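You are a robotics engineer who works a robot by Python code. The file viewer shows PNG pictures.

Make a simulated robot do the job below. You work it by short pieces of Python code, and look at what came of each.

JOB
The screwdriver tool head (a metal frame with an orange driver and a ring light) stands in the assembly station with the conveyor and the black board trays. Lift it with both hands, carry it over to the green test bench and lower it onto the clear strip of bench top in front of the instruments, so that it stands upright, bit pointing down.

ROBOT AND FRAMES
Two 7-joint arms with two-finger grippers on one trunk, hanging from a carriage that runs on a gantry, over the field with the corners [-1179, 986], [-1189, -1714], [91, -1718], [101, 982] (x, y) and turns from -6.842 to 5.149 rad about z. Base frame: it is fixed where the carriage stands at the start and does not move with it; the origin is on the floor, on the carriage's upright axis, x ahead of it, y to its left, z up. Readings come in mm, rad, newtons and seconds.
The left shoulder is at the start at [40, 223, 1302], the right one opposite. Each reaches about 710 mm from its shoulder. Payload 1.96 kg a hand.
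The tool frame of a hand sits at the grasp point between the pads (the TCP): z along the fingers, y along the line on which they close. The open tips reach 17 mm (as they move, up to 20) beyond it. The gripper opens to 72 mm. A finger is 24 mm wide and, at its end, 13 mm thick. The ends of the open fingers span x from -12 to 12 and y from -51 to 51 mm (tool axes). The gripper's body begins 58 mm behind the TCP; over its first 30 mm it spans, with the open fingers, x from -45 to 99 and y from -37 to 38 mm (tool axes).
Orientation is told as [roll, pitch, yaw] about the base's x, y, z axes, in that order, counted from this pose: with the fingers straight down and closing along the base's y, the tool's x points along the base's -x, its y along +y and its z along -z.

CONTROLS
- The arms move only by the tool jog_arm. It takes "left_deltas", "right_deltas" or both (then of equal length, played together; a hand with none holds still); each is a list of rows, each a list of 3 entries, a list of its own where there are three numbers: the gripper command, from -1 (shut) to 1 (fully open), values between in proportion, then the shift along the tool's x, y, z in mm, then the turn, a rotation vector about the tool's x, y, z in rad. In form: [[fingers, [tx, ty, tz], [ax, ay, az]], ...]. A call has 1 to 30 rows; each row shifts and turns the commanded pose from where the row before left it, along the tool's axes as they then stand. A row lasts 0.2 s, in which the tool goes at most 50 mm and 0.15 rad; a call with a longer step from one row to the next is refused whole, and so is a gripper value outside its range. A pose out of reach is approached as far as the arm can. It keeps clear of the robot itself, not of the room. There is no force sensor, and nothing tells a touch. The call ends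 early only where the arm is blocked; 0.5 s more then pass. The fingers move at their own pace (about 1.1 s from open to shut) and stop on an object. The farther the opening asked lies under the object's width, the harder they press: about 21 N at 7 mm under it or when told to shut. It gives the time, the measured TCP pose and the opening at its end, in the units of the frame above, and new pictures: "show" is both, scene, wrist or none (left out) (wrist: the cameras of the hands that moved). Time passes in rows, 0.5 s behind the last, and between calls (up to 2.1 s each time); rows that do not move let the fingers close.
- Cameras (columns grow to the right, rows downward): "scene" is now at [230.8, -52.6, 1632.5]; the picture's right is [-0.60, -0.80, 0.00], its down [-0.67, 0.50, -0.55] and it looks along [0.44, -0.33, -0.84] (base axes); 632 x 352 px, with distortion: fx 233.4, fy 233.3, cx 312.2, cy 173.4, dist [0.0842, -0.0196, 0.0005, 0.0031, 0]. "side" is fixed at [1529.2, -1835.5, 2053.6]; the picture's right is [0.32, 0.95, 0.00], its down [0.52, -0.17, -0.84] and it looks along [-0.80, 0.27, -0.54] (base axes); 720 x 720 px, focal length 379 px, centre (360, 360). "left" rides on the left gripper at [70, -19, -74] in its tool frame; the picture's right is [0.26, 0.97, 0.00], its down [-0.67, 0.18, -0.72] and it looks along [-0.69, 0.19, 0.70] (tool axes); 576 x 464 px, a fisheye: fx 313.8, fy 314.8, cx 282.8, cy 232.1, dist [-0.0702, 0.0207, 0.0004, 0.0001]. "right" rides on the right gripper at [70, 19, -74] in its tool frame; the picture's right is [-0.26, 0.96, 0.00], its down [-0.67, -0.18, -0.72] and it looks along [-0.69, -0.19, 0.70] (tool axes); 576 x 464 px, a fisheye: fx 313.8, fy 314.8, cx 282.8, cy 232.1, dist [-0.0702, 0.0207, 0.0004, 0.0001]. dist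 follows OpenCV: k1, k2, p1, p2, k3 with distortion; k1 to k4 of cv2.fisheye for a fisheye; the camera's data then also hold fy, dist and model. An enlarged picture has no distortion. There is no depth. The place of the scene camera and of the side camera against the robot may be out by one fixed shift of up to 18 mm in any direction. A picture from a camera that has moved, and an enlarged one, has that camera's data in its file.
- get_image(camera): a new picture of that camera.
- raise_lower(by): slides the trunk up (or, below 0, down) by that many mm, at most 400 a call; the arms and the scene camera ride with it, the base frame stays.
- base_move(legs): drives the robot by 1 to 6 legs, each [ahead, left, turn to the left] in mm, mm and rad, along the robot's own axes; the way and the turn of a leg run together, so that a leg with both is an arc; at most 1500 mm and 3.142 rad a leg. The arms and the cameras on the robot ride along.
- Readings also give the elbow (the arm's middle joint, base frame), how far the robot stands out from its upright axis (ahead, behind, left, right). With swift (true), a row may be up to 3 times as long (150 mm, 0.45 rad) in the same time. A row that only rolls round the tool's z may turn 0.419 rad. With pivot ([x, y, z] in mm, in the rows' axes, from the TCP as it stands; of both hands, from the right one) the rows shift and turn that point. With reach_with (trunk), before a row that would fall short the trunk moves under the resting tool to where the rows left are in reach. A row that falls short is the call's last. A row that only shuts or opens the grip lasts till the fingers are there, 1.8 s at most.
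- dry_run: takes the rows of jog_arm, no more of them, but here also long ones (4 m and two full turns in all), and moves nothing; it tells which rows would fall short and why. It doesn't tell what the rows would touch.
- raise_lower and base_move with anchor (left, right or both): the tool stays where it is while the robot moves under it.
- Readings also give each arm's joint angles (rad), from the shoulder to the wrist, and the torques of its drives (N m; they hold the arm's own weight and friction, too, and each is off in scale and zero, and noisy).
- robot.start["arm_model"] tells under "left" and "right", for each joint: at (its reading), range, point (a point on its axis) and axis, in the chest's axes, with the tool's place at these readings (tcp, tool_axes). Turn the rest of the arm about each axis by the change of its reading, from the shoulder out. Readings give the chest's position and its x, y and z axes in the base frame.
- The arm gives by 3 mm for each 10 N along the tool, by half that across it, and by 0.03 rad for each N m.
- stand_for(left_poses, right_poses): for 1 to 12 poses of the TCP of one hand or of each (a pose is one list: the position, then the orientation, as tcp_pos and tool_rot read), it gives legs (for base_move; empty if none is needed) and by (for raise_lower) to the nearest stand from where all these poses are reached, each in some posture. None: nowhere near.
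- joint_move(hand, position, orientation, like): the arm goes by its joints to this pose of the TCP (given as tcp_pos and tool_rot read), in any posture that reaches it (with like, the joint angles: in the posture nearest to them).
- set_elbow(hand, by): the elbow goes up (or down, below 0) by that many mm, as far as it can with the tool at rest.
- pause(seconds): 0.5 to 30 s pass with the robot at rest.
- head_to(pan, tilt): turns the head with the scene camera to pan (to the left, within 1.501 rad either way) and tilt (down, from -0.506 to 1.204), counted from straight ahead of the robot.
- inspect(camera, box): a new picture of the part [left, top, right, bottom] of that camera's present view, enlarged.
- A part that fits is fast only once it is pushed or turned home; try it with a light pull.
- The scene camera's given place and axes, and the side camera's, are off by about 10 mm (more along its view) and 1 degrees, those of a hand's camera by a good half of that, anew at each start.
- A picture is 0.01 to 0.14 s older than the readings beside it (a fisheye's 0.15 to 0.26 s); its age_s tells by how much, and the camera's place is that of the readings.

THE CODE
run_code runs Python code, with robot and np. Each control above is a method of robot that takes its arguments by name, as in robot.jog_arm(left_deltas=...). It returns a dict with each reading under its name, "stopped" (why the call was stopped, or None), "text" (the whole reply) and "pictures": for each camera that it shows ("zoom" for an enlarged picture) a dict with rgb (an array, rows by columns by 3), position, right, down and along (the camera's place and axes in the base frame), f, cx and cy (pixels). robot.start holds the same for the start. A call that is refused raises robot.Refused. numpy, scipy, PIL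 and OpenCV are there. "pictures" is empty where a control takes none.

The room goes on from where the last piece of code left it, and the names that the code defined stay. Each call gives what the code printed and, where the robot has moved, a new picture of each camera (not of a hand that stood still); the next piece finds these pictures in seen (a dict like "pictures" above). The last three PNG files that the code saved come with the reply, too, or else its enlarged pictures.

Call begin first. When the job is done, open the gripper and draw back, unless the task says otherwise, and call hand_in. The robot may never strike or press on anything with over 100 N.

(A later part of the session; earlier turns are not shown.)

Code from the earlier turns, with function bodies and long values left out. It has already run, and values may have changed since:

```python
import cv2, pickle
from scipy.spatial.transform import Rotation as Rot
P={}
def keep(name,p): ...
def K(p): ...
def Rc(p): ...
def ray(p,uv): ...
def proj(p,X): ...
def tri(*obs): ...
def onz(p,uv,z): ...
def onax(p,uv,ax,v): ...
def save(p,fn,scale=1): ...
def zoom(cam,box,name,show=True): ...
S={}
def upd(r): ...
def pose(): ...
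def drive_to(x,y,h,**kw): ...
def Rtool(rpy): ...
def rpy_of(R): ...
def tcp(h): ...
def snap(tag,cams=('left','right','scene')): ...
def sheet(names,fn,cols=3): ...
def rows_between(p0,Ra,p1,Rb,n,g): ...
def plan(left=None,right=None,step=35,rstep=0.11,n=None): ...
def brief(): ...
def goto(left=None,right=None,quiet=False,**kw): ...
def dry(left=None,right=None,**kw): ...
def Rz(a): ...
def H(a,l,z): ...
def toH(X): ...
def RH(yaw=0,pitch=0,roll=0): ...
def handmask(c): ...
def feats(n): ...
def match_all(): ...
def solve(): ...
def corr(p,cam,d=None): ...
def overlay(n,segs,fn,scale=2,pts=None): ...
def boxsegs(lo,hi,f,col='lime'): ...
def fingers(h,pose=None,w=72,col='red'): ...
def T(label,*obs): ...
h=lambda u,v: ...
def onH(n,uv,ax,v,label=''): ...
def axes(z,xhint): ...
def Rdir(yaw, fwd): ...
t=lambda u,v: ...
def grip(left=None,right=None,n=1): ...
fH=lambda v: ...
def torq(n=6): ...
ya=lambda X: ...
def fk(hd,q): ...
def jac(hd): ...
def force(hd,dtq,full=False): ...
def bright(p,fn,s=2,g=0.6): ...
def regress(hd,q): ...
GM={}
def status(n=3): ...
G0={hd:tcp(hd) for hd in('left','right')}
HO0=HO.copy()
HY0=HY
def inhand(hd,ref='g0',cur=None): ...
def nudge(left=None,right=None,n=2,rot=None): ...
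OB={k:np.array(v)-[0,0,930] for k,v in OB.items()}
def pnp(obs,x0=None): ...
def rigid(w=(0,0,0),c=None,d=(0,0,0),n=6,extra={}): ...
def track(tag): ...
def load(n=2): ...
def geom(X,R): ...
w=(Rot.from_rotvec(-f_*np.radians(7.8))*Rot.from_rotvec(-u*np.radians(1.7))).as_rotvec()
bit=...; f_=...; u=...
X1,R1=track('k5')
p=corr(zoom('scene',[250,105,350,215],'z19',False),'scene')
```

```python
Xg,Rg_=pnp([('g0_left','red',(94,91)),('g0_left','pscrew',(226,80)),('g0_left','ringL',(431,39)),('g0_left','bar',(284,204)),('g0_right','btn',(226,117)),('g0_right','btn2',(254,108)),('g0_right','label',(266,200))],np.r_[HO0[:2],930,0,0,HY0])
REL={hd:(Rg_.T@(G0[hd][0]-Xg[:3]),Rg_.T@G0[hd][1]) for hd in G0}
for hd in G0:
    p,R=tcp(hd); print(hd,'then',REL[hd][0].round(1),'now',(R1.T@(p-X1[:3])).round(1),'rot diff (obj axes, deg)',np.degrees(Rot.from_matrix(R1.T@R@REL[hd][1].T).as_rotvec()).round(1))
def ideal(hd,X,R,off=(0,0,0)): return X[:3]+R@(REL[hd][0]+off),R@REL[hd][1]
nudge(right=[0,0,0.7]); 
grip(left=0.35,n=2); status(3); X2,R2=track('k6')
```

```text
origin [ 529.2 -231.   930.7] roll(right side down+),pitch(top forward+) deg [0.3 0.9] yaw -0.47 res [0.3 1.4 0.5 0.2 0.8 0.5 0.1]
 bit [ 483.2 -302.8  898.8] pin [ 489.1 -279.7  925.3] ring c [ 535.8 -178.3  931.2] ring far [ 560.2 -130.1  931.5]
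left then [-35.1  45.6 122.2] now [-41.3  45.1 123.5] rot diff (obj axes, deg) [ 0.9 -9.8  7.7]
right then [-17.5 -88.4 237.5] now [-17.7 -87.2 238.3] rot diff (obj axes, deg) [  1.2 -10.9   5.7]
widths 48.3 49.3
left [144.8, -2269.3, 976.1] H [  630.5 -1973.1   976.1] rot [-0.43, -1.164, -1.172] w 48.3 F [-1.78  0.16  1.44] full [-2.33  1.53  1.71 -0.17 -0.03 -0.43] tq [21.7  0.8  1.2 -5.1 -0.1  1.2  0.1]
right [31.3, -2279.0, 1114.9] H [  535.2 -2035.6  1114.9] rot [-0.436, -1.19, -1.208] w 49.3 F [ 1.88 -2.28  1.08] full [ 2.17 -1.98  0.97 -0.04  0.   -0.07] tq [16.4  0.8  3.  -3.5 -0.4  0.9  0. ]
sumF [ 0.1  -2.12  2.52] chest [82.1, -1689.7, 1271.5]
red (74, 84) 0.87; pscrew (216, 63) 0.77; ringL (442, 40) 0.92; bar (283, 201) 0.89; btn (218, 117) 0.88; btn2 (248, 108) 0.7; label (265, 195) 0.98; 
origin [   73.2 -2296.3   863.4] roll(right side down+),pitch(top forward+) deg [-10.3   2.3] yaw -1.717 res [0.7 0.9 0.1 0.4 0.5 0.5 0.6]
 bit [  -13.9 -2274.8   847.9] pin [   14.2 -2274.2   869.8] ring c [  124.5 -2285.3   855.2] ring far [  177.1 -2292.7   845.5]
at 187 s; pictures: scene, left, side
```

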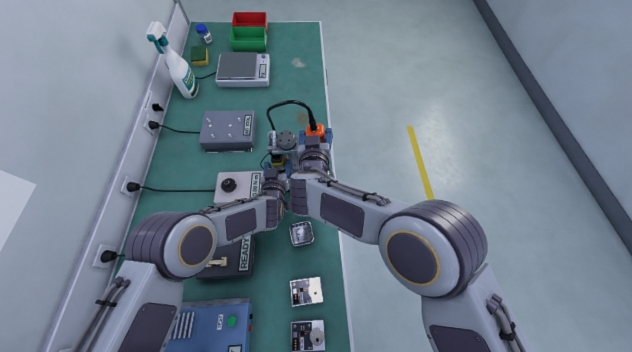

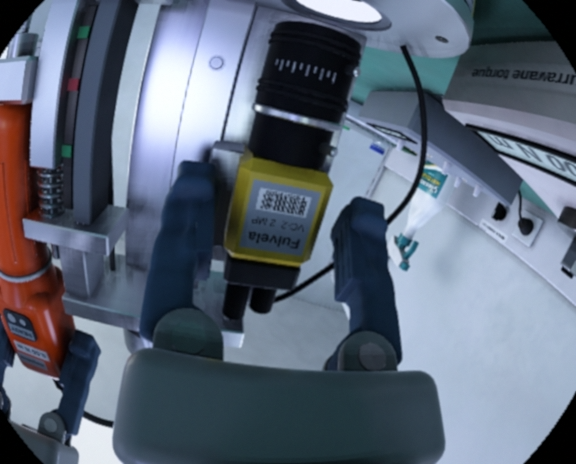

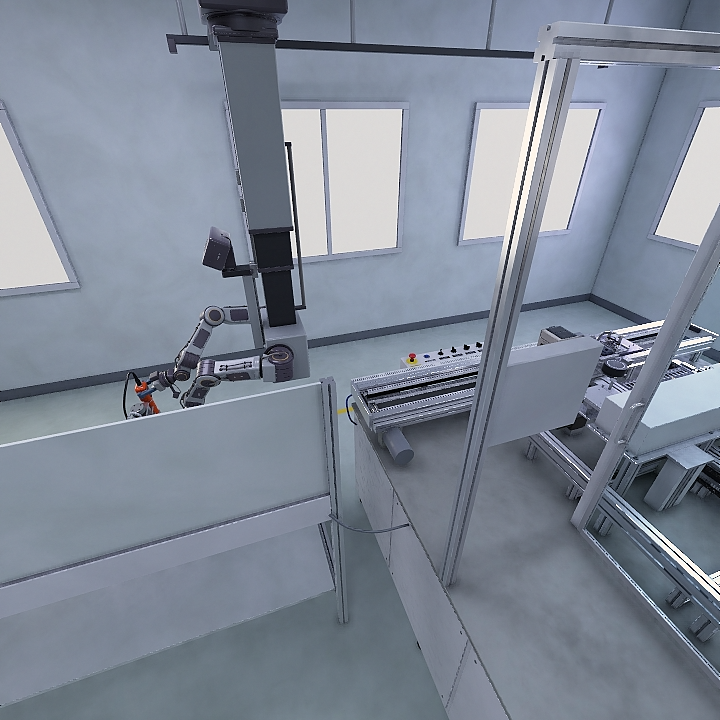

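```python
goto(ideal('left',X2,R2,(-4,0,0)),n=6,quiet=True); X2,R2=track('k7')
p,R=tcp('left'); print('now',(R2.T@(p-X2[:3])).round(1),np.degrees(Rot.from_matrix(R2.T@R@REL['left'][1].T).as_rotvec()).round(1))
goto(ideal('left',X2,R2,(-0.5,0,0)),n=3,quiet=True); status(2)
snap('k8',['left']); sheet(['g0_left','k8_left'],'a.png',2)
```

```text
left err [0.8 0.3 0.1] 0.008
red (98, 91) 0.86; pscrew (228, 82) 0.67; ringL (432, 43) 0.95; bar (285, 203) 0.89; btn (218, 117) 0.89; btn2 (248, 108) 0.64; label (265, 195) 0.98; 
origin [   73.6 -2296.1   863.2] roll(right side down+),pitch(top forward+) deg [-10.2   2.2] yaw -1.728 res [0.5 1.  0.2 0.4 0.7 0.8 0.5]
 bit [  -13.1 -2273.6   847.5] pin [   14.9 -2273.2   869.5] ring c [  125.1 -2285.7   855. ] ring far [  177.7 -2293.7   845.5]
now [-39.7  45.6 122.4] [-0.2 -0.1  0.2]
left err [-0.1  0.1  0. ] 0.009
left [143.7, -2275.8, 976.8] H [  632.6 -1979.4   976.8] rot [-0.34, -0.994, -1.449] w 48.7 F [-4.22 -0.14  1.28] full [-3.96  0.36  0.33 -0.11 -0.18 -0.21] tq [23.2  1.4  0.6 -6.6 -0.2  1.4  0.1]
right [31.5, -2278.6, 1114.8] H [  535.2 -2035.1  1114.8] rot [-0.435, -1.19, -1.211] w 49.3 F [ 0.53 -2.71  2.25] full [ 4.37  2.5   0.6  -0.49 -0.02 -1.46] tq [16.2  1.4  2.6 -2.9 -0.6  0.9 -0. ]
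sumF [-3.69 -2.85  3.53] chest [82.1, -1689.5, 1271.5]
at 191 s; pictures: scene, left, side, a.png
```

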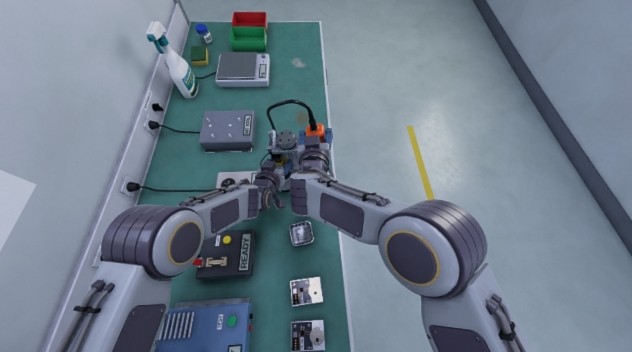

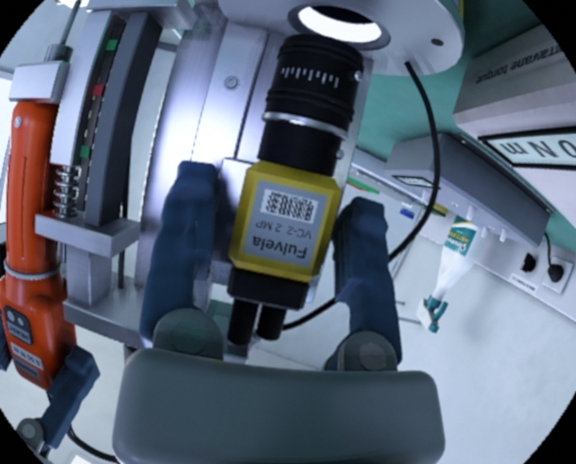

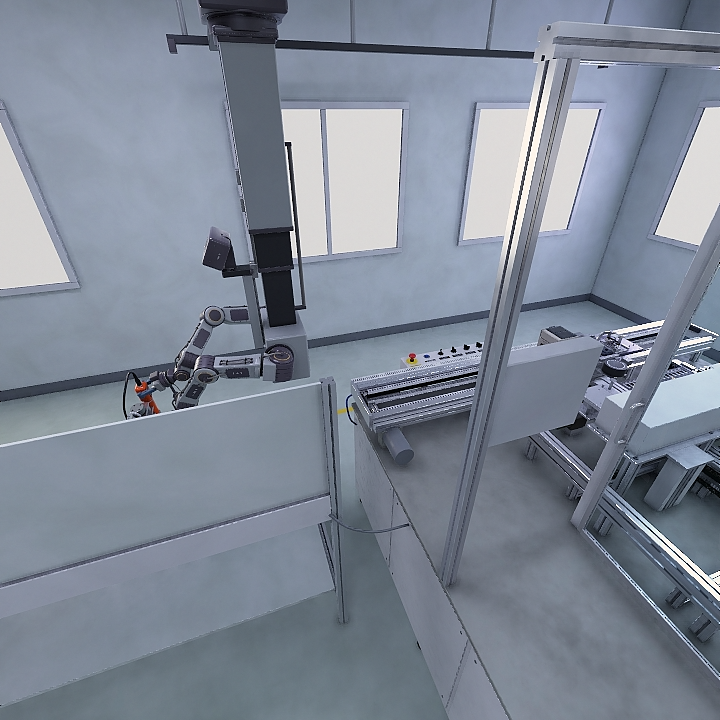

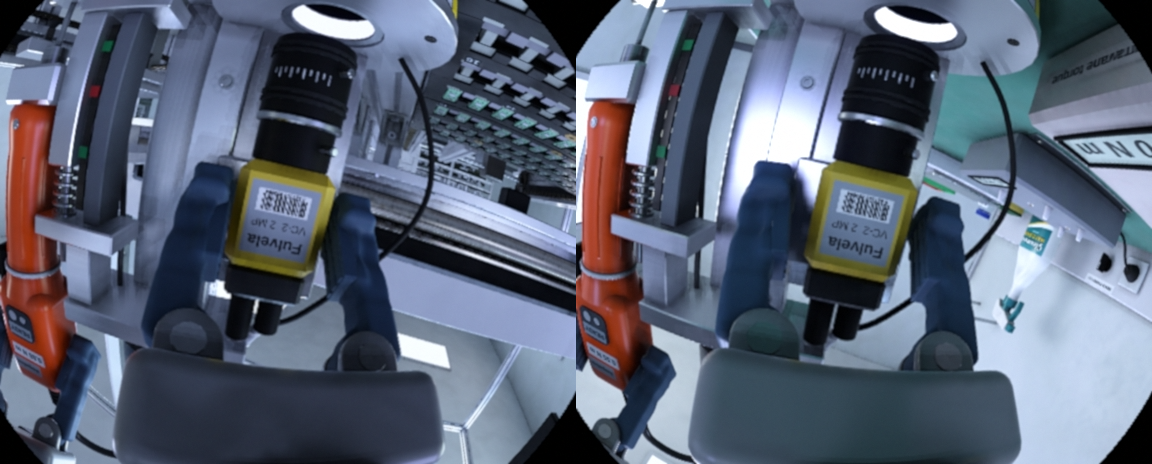

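```python
upd(robot.jog_arm(left_deltas=[[0.35,[0,0.6,0],[0,0,0]]]*2))
grip(left=0.1); grip(left=-1,n=2); status(2)
grip(right=1,n=2); status(2)
TRK={'left':{'red':(94,91),'pscrew':(226,80),'ringL':(431,39),'bar':(284,204),'dscrew':(15,124)},'right':{}}; TREF='g0'
OB['ldisp']=None
p,R=tcp('right')
goto(right=(p-R[:,2]*70,R),n=5,quiet=True); status(2)
snap('k9')
for c in('left','right','scene'): corr(P['k9_'+c],c)
p=corr(zoom('scene',[250,105,350,215],'z20',False),'scene'); save(p,'b.png',2)
```

```text
widths 39.6 49.3
widths 36.8 49.3
left [146.0, -2273.1, 976.5] H [  633.3 -1975.9   976.5] rot [-0.342, -0.993, -1.454] w 36.8 F [-4.9   1.52 -0.02] full [-4.66  1.21 -0.92  0.02 -0.16  0.01] tq [24.1  0.7  1.  -7.1 -0.7  1.6  0.1]
right [31.5, -2277.5, 1113.4] H [  534.7 -2034.2  1113.4] rot [-0.434, -1.19, -1.212] w 49.3 F [ 1.94 -2.33  2.9 ] full [ 1.4  -2.87  3.45  0.09  0.08  0.1 ] tq [15.3  0.4  2.9 -3.  -0.4  0.6 -0. ]
sumF [-2.96 -0.81  2.88] chest [82.3, -1689.4, 1271.5]
widths 36.5 71.6
left [144.1, -2275.9, 976.0] H [  633.  -1979.3   976. ] rot [-0.343, -0.993, -1.452] w 36.5 F [ 2.88 -1.16 -1.67] full [ 3.22 -1.51 -2.91 -0.01 -0.22  0.04] tq [22.8  0.9  0.5 -5.1 -0.4  1.1  0.1]
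right [31.9, -2278.0, 1112.9] H [  535.3 -2034.4  1112.9] rot [-0.434, -1.19, -1.211] w 71.6 F [-0.28  0.26  0.5 ] full [ 1.2   2.15 -0.19 -0.2  -0.02 -0.5 ] tq [17.2  2.6  1.8 -4.2  0.1  1.1  0. ]
sumF [ 2.6  -0.9  -1.17] chest [82.1, -1687.8, 1271.9]
right err [1.  1.4 0.9] 0.0
left [144.1, -2275.9, 975.9] H [  633.  -1979.3   975.9] rot [-0.343, -0.993, -1.452] w 36.5 F [ 1.53 -0.99 -0.61] full [ 1.96 -1.54 -2.25 -0.01 -0.28  0.12] tq [22.7  1.2  0.5 -5.3 -0.3  1.1  0.1]
right [39.7, -2211.1, 1137.3] H [  510.3 -1971.8  1137.3] rot [-0.434, -1.19, -1.211] w 71.6 F [-1.03  0.38  1.11] full [-0.68  0.63  2.21 -0.01  0.28 -0.04] tq [14.9  3.3  2.4 -3.4  0.5  1.   0. ]
sumF [ 0.5  -0.61  0.5 ] chest [81.5, -1689.1, 1271.1]
at 199 s; pictures: scene, right, left, side, b.png
```

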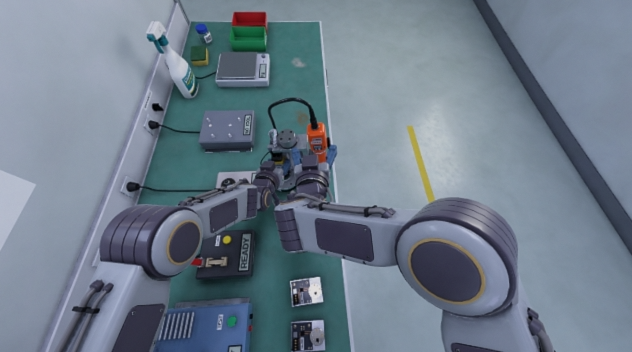

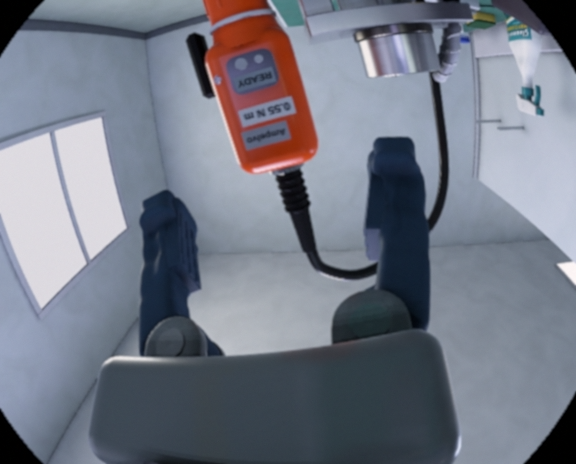

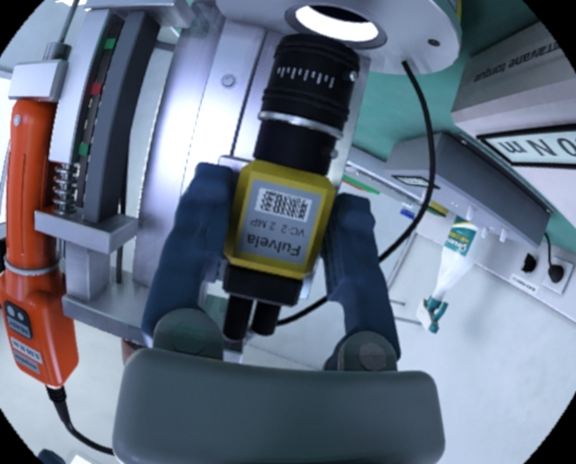

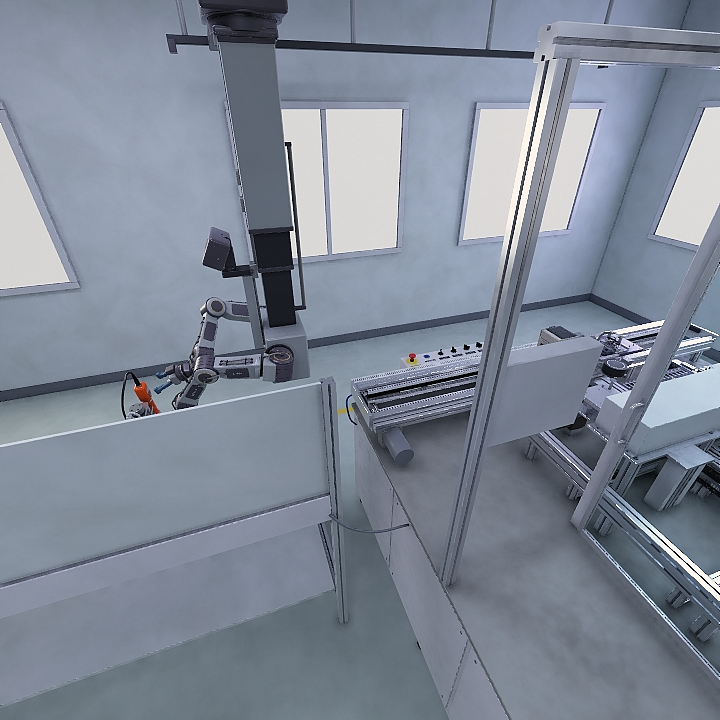

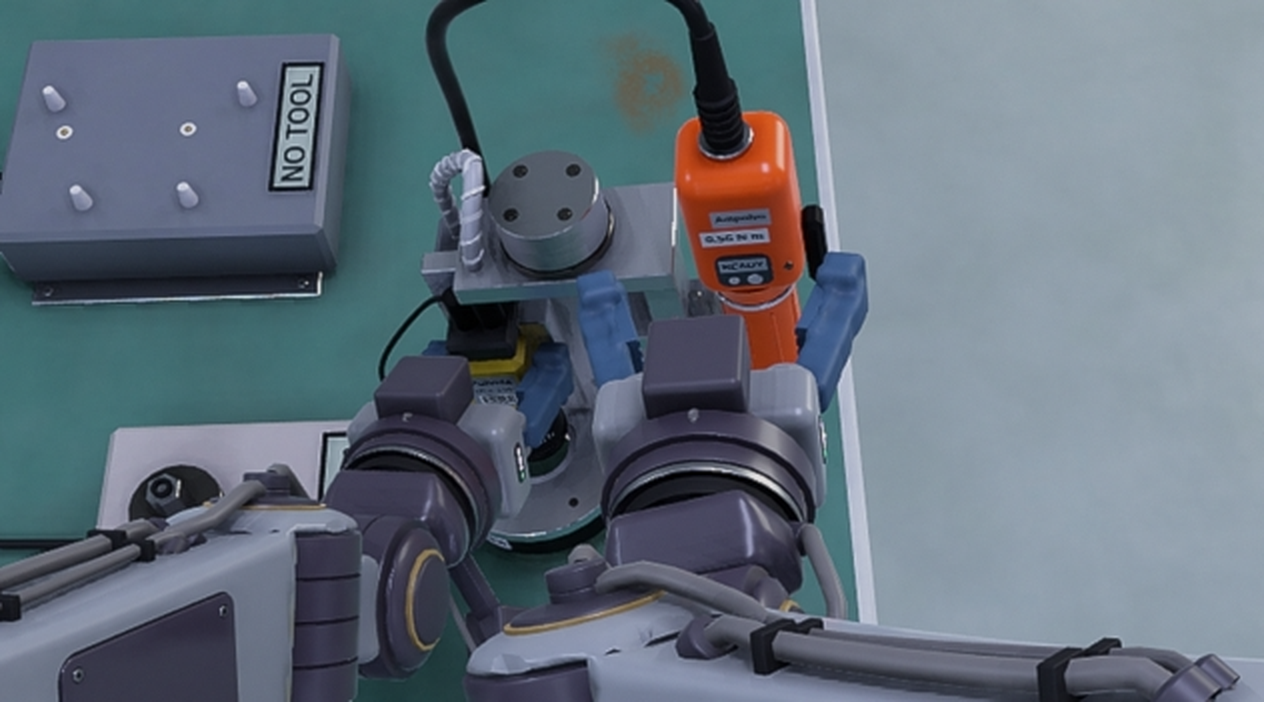

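```python
def lefttrack(tag):
    obs=[]; a=P['g0_left']['rgb']; b=P[tag+'_left']['rgb']
    for k,(u,v) in TRK['left'].items():
        r_={'bar':22}.get(k,10); m_=20; x0=max(u-r_-m_,0);y0=max(v-r_-m_,0)
        m=cv2.matchTemplate(b[y0:v+r_+m_,x0:u+r_+m_],a[v-r_:v+r_,u-r_:u+r_],cv2.TM_CCOEFF_NORMED); _,s,_,l=cv2.minMaxLoc(m)
        uv=(l[0]+x0+r_,l[1]+y0+r_); print(k,uv,round(s,2),end='; ')
        if s>0.6: obs.append((tag+'_left',k,uv))
    print(); return obs
X3,R3=pnp(lefttrack('k9')+[('k9_right','btn',(242,64)),('k9_right','btn2',(257,60)),('k9_right','label',(267,113))])
yawc=np.radians(40)
Rc_=R3@Rz(yawc)@REL['right'][1]
cage=X3[:3]+R3@np.array([-14.5,-87.5,240])+Rc_[:,2]*2
pre=(cage-Rc_[:,2]*65,Rc_)
r=dry(right=(cage,Rc_)); r=dry(right=pre)
if 'every row' in r['text']:
    goto(right=pre,rstep=0.07)
    snap('m0')
    for c in('left','right','scene'): corr(P['m0_'+c],c)
    fo=lambda v:X3[:3]+R3@(np.array(v)-[0,0,930])
    overlay('m0_right',boxsegs([-28,-110,1118],[11,-62,1192],fo)+fingers('right',(cage,Rc_),72)+fingers('right',None,72,'yellow'),'a.png')
```

```text
red (95, 88) 0.8; pscrew (228, 80) 0.87; ringL (434, 42) 0.95; bar (284, 205) 0.96; dscrew (17, 119) 0.84; 
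origin [   73.5 -2295.    862.5] roll(right side down+),pitch(top forward+) deg [-9.8  3.6] yaw -1.717 res [1.4 1.5 0.5 0.9 1.4 0.7 1.5 1.5]
 bit [  -13.3 -2273.1   846.4] pin [   14.5 -2272.9   868.6] ring c [  125.  -2283.8   855.1] ring far [  177.7 -2291.    846. ]
every row is in reach
every row is in reach
right err [-1.6 -0.7  0.1] 0.005
left [144.2, -2275.7, 976.0] [-0.343, -0.991, -1.45] w 36.5 q [1.752, -0.11, 0.236, 1.278, 0.033, 0.545, 0.002] el [260.4, -1995.7, 1290.4] tq [22.17, 0.91, 0.55, -5.79, -0.35, 1.19, 0.08]
right [4.1, -2246.0, 1153.0] [-0.151, -0.897, -0.906] w 71.6 q [2.236, 0.202, 0.593, 1.593, 0.173, 0.101, -0.702] el [-186.3, -1939.2, 1412.1] tq [16.13, 1.44, 3.41, -4.55, -0.73, 0.76, -0.03]
chest [81.4, -1689.0, 1271.1] base [82.9, -1692.4, -1.605] t 201.9
at 202 s; pictures: scene, right, side, a.png
```

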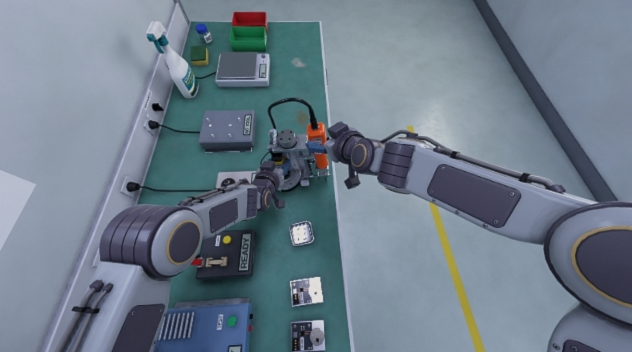

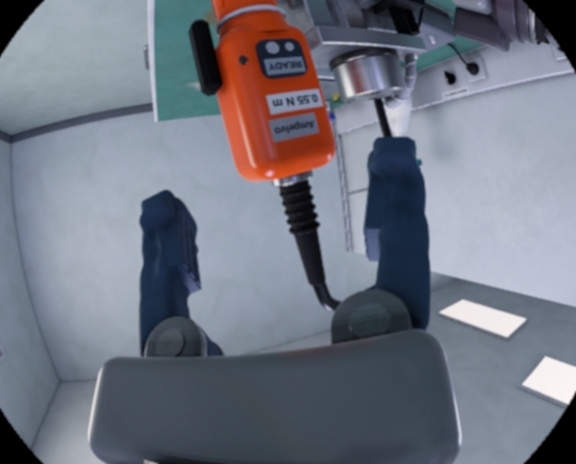

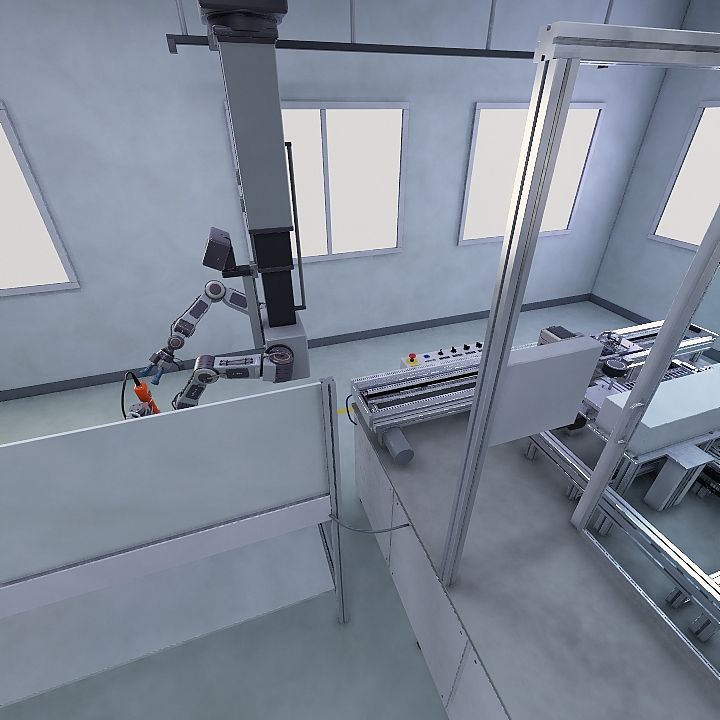

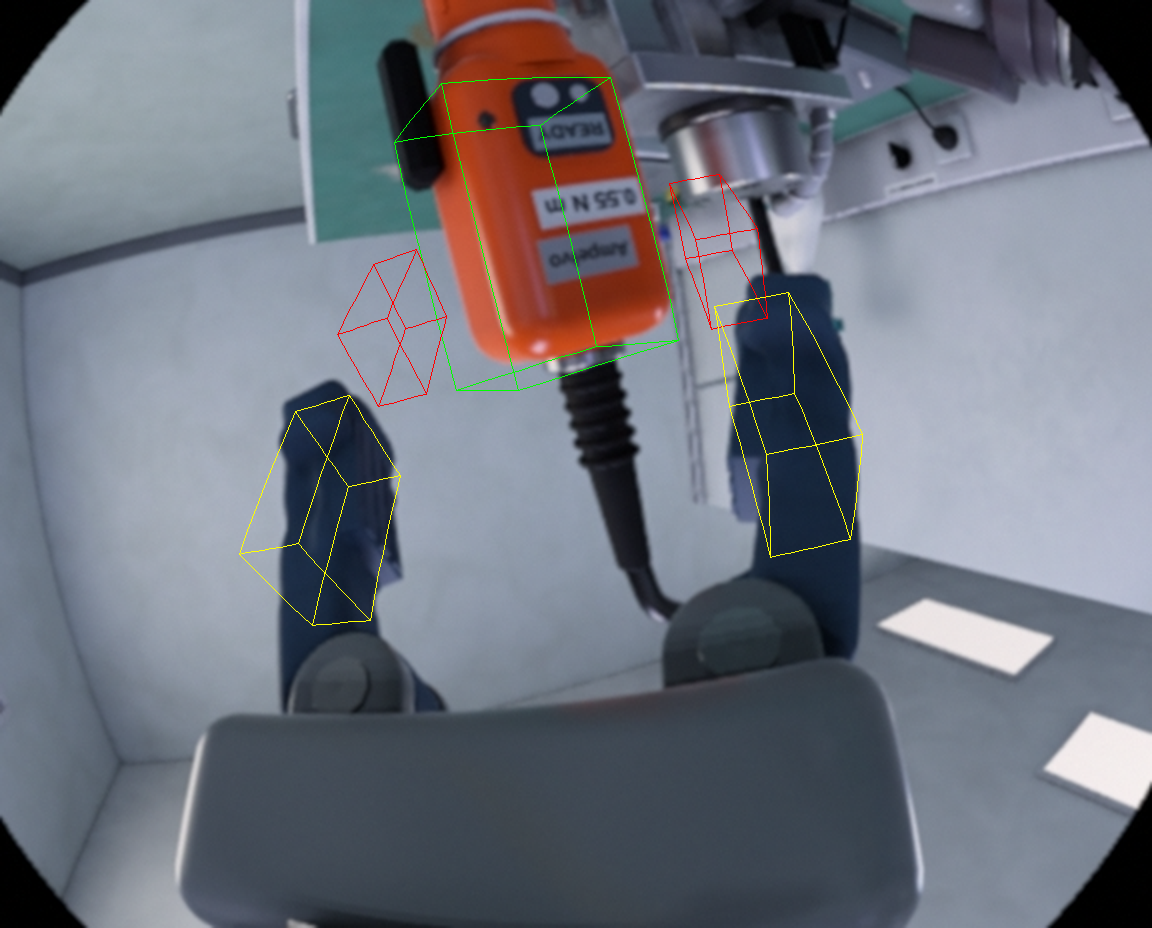

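```python
cage=X3[:3]+R3@np.array([-9.5,-86.5,242])+Rc_[:,2]*1
goto(right=(cage-Rc_[:,2]*18,Rc_),step=12,quiet=True); F=load()
if np.linalg.norm(F[1])<4:
    goto(right=(cage,Rc_),step=6,quiet=True); F=load()
snap('m1')
for c in('left','right','scene'): corr(P['m1_'+c],c)
p=corr(zoom('scene',[260,105,350,195],'z21',False),'scene'); save(p,'b.png',2)
```

```text
right err [ 0.8  1.2 -1.1] 0.006
z 975.9 1125.3 FL [ 1.79 -0.94 -0.99] FR [ 0.55  0.62 -0.07] sum [ 2.3 -0.3 -1.1] w 36.5 71.6
right err [ 0.3 -0.9  1.7] 0.006
z 976.6 1117.0 FL [ 5.7  -2.53 -1.66] FR [-0.74  1.47  0.  ] sum [ 5.  -1.1 -1.7] w 36.5 72.0
at 207 s; pictures: scene, right, side, b.png
```

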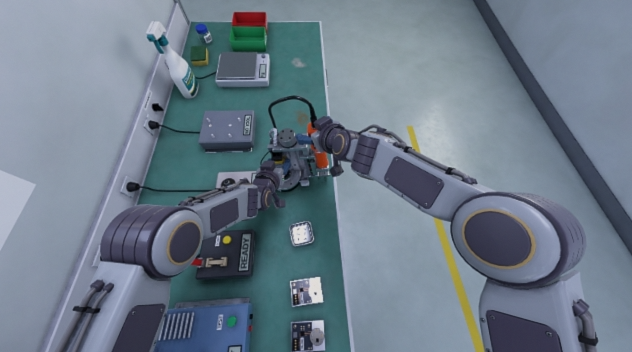

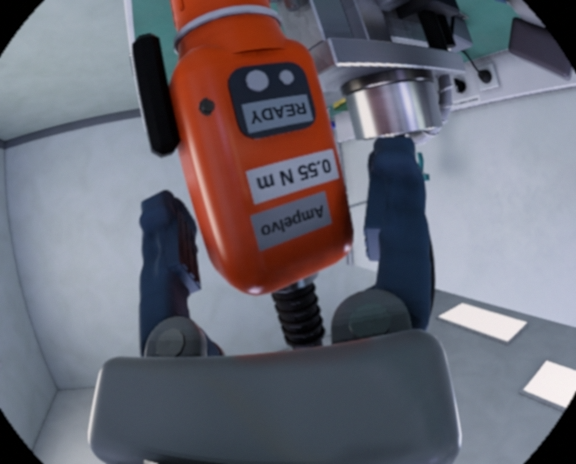

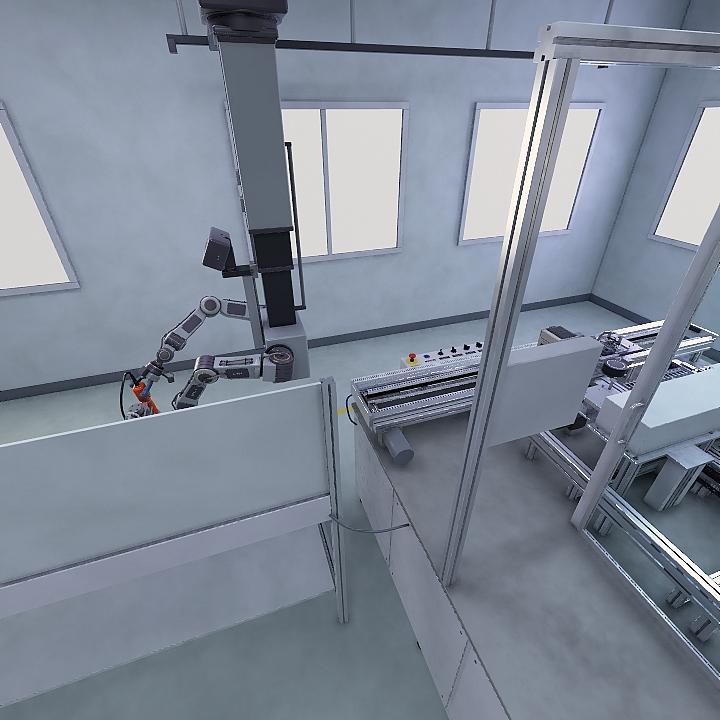

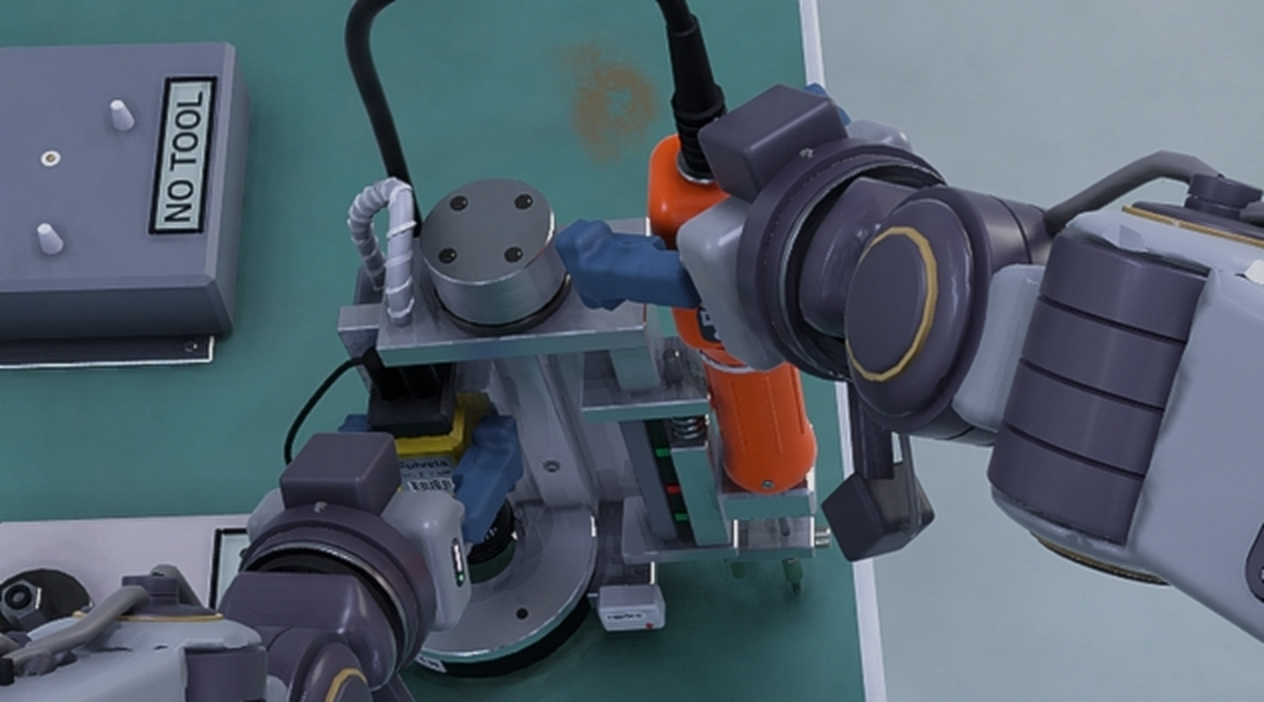

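```python
upd(robot.jog_arm(right_deltas=[[1,[0,0.8,0],[0,0,0]]]*2)); load()
def scene_pts(tag,ref='z21',pts={'BL':(459,203),'BR':(523,202),'FL':(447,256),'FR':(513,255),'led':(650,626),'ringR':(521,613),'dscrew':(768,484)},box=[260,105,350,195]):
    p=corr(zoom('scene',box,tag,False),'scene'); a=P[ref]['rgb']; b=p['rgb']; obs=[]
    for k,(u,v) in pts.items():
        u=int(round(u/2));v=int(round(v/2)); r_=10;m_=14
        m=cv2.matchTemplate(b[v-r_-m_:v+r_+m_,u-r_-m_:u+r_+m_],a[v-r_:v+r_,u-r_:u+r_],cv2.TM_CCOEFF_NORMED); _,s,_,l=cv2.minMaxLoc(m)
        print(k,(l[0]-m_,l[1]-m_),round(s,2),end='; '); obs.append((tag,k,(u+l[0]-m_,v+l[1]-m_)))
    print(); return obs
o=scene_pts('z22')
grip(left=0.12); grip(left=0.45,n=2); F=load(4); o=scene_pts('z23')
snap('m2')
for c in('left','right','scene'): corr(P['m2_'+c],c)
X4,R4=pnp(lefttrack('m2')+o)
```

```text
z 976.6 1114.9 FL [ 2.59 -1.16 -0.44] FR [ 1.01  0.76 -0.48] sum [ 3.6 -0.4 -0.9] w 36.5 71.6
BL (-1, 1) 0.95; BR (-1, 1) 0.94; FL (-1, 2) 0.95; FR (-1, 2) 0.96; led (0, 0) 1.0; ringR (0, 0) 0.96; dscrew (0, 1) 0.98; 
widths 40.1 71.9
widths 52.0 71.9
z 975.3 1114.9 FL [-0.4  -0.11  0.58] FR [ 2.03 -0.12 -0.  ] sum [ 1.6 -0.2  0.6] w 52.0 71.9
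BL (-1, -1) 0.97; BR (-1, -1) 0.96; FL (-1, -1) 0.94; FR (-1, -1) 0.94; led (0, -1) 0.99; ringR (0, -1) 0.97; dscrew (0, -1) 0.96; 
red (96, 90) 0.77; pscrew (230, 80) 0.85; ringL (435, 45) 0.95; bar (284, 207) 0.86; dscrew (16, 138) 0.86; 
origin [   74.9 -2290.3   864.9] roll(right side down+),pitch(top forward+) deg [-11.2   2.8] yaw -1.742 res [1.9 1.1 4.6 4.2 6.  0.7 0.5 0.5 0.9 2.6 2.9 1.5]
 bit [  -11.8 -2266.5   850.9] pin [   16.6 -2266.7   872.4] ring c [  126.4 -2280.4   856. ] ring far [  178.7 -2289.    845.5]
at 213 s; pictures: scene, left, side, 386_zoom.png, 393_zoom.png
```

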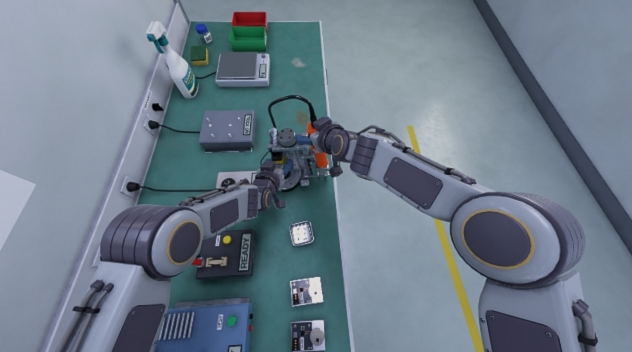

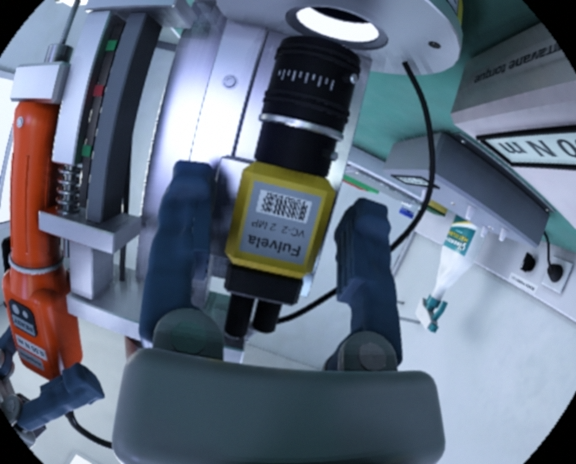

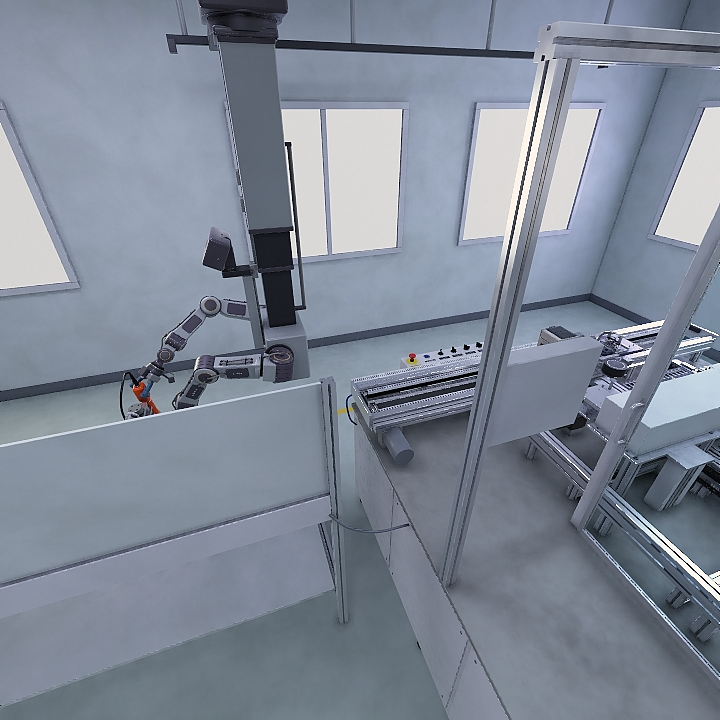

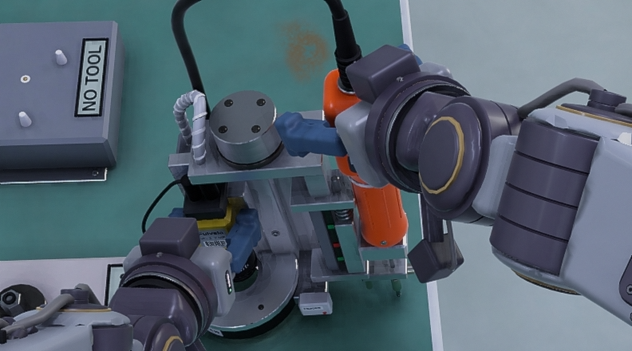

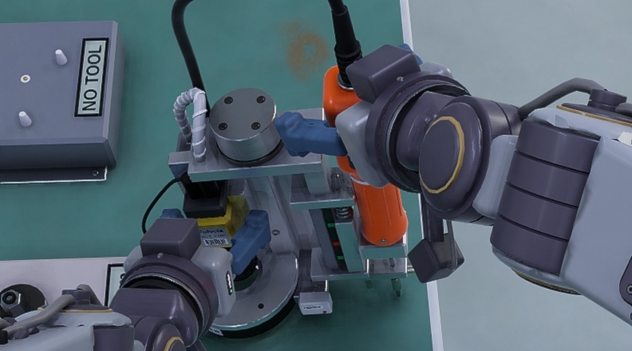

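```python
da=np.array([-0.1,-0.995,0])
for k in range(3):
    nudge(right=da*5,n=4); load(3); o=scene_pts('z24')
snap('m3')
for c in('left','right','scene'): corr(P['m3_'+c],c)
X4,R4=pnp([x for x in lefttrack('m3') if x[1]!='dscrew']+o)
save('z24','b.png',2)
```

```text
z 975.2 1115.6 FL [ 0.18 -0.22  0.28] FR [ 1.96  0.39 -0.86] sum [ 2.1  0.2 -0.6] w 52.0 71.7
BL (0, -7) 0.98; BR (0, -7) 0.99; FL (0, -8) 0.97; FR (0, -8) 0.98; led (0, -2) 0.99; ringR (0, -3) 0.94; dscrew (0, -5) 0.98; 
z 975.2 1114.9 FL [-0.4  -0.12  0.63] FR [ 1.91  0.34 -0.91] sum [ 1.5  0.2 -0.3] w 52.0 72.3
BL (1, -11) 0.97; BR (1, -11) 0.98; FL (1, -12) 0.96; FR (1, -12) 0.92; led (0, -3) 0.99; ringR (0, -4) 0.97; dscrew (0, -7) 0.94; 
z 975.2 1115.1 FL [-2.06  0.33  1.75] FR [ 2.57 -0.61 -0.6 ] sum [ 0.5 -0.3  1.2] w 52.0 72.3
BL (1, -14) 0.96; BR (-4, 10) 0.92; FL (4, -14) 0.52; FR (0, -14) 0.43; led (0, -4) 0.97; ringR (0, -5) 0.97; dscrew (0, -9) 0.88; 
red (102, 93) 0.72; pscrew (230, 83) 0.55; ringL (431, 51) 0.95; bar (281, 209) 0.72; dscrew (24, 143) 0.87; 
origin [   74.6 -2292.6   865.5] roll(right side down+),pitch(top forward+) deg [-11.1   3.6] yaw -1.752 res [ 2.9  4.5  4.3  3.8 13.6  4.2  3.5  2.5  2.7  2.8]
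 bit [  -11.8 -2267.8   851.4] pin [   16.5 -2268.6   873. ] ring c [  126.2 -2283.2   857. ] ring far [  178.5 -2292.1   846.7]
at 220 s; pictures: scene, right, side, b.png
```

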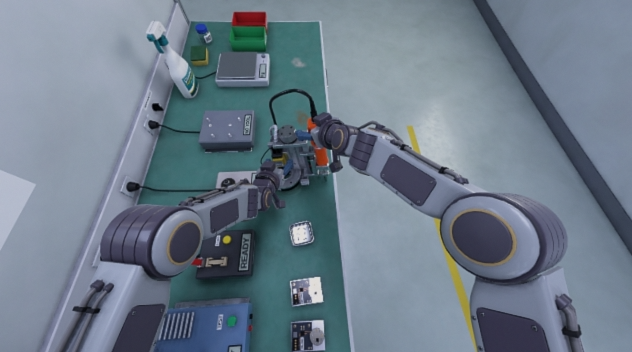

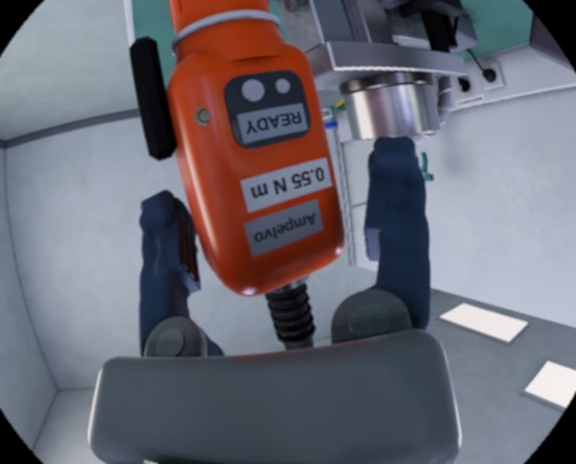

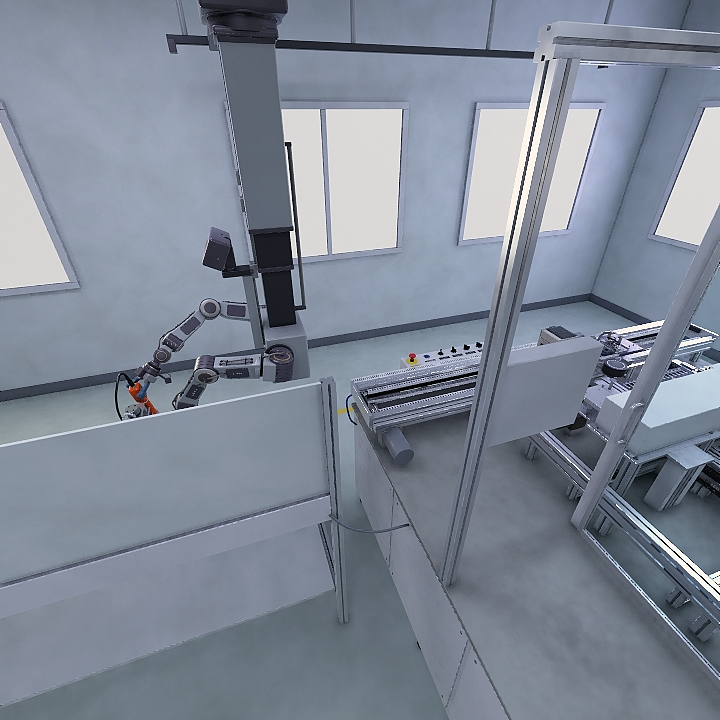

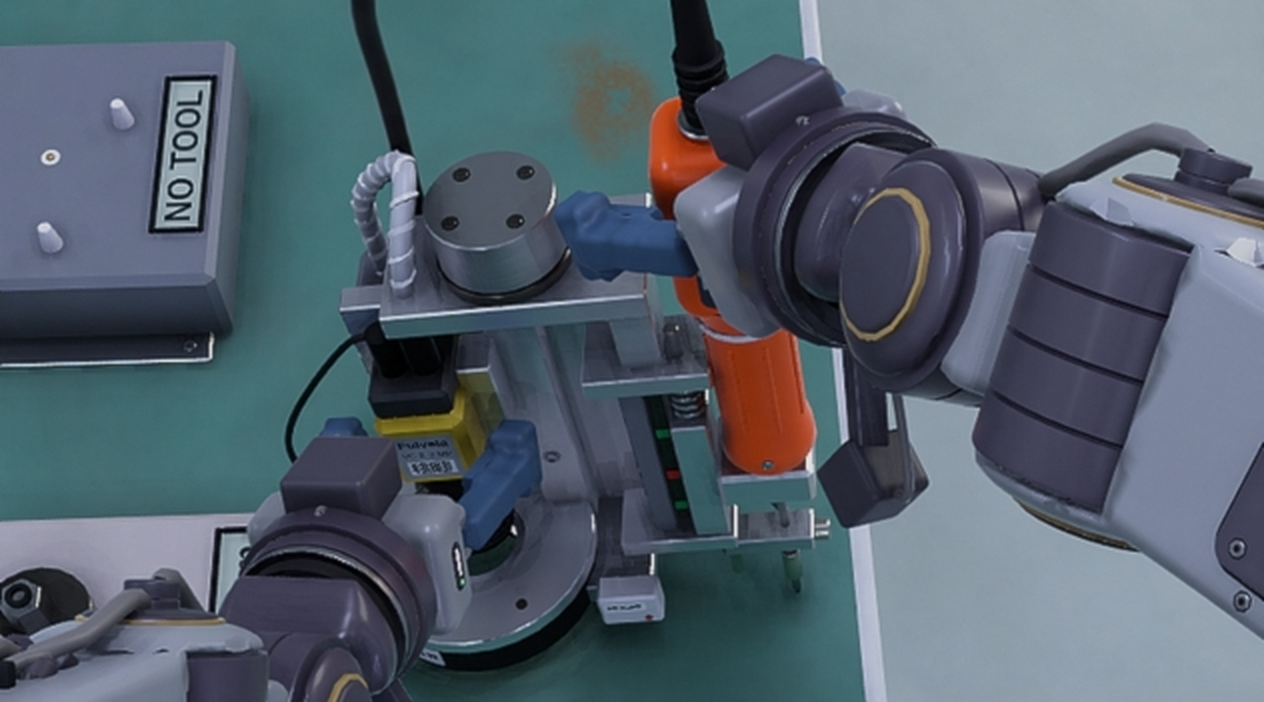

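```python
print('bit',onz('z24',h(797,593),849).round(1),'edge',[onz('z24',h(*uv),849).round(1) for uv in[(855,570),(874,570),(867,700),(886,700),(802,20),(818,20)]])
nudge(right=-da*17,n=10); load(3); o=scene_pts('z25')
snap('m4')
for c in('left','right','scene'): corr(P['m4_'+c],c)
X4,R4=pnp([x for x in lefttrack('m4') if x[1]!='dscrew'])
sheet(['g0_left','m4_left'],'a.png',2); save('z25','b.png',2)
```

```text
bit [   -9. -2267.   849.] edge [array([  -36.7, -2277.7,   849. ]), array([  -45.5, -2277.3,   849. ]), array([  -36.4, -2213.1,   849. ]), array([  -44.9, -2212.7,   849. ]), array([  -37. , -2611.6,   849. ]), array([  -45.8, -2611.4,   849. ])]
z 975.3 1116.7 FL [-1.4   0.18  1.04] FR [ 2.64 -1.29  1.44] sum [ 1.2 -1.1  2.5] w 52.0 72.3
BL (-2, -2) 0.94; BR (-2, -2) 0.91; FL (-2, -3) 0.94; FR (-2, -3) 0.93; led (0, -1) 0.98; ringR (-1, -1) 0.95; dscrew (-1, -2) 0.95; 
red (97, 91) 0.74; pscrew (230, 81) 0.75; ringL (435, 45) 0.95; bar (285, 207) 0.85; dscrew (17, 139) 0.85; 
origin [   74.1 -2295.4   863.4] roll(right side down+),pitch(top forward+) deg [-9.8  3.7] yaw -1.733 res [0.7 1.3 0.6 0.3]
 bit [  -12.4 -2272.    847.3] pin [   15.4 -2272.4   869.6] ring c [  125.7 -2285.1   856.1] ring far [  178.3 -2293.1   847. ]
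at 224 s; pictures: scene, right, side, a.png, b.png
```

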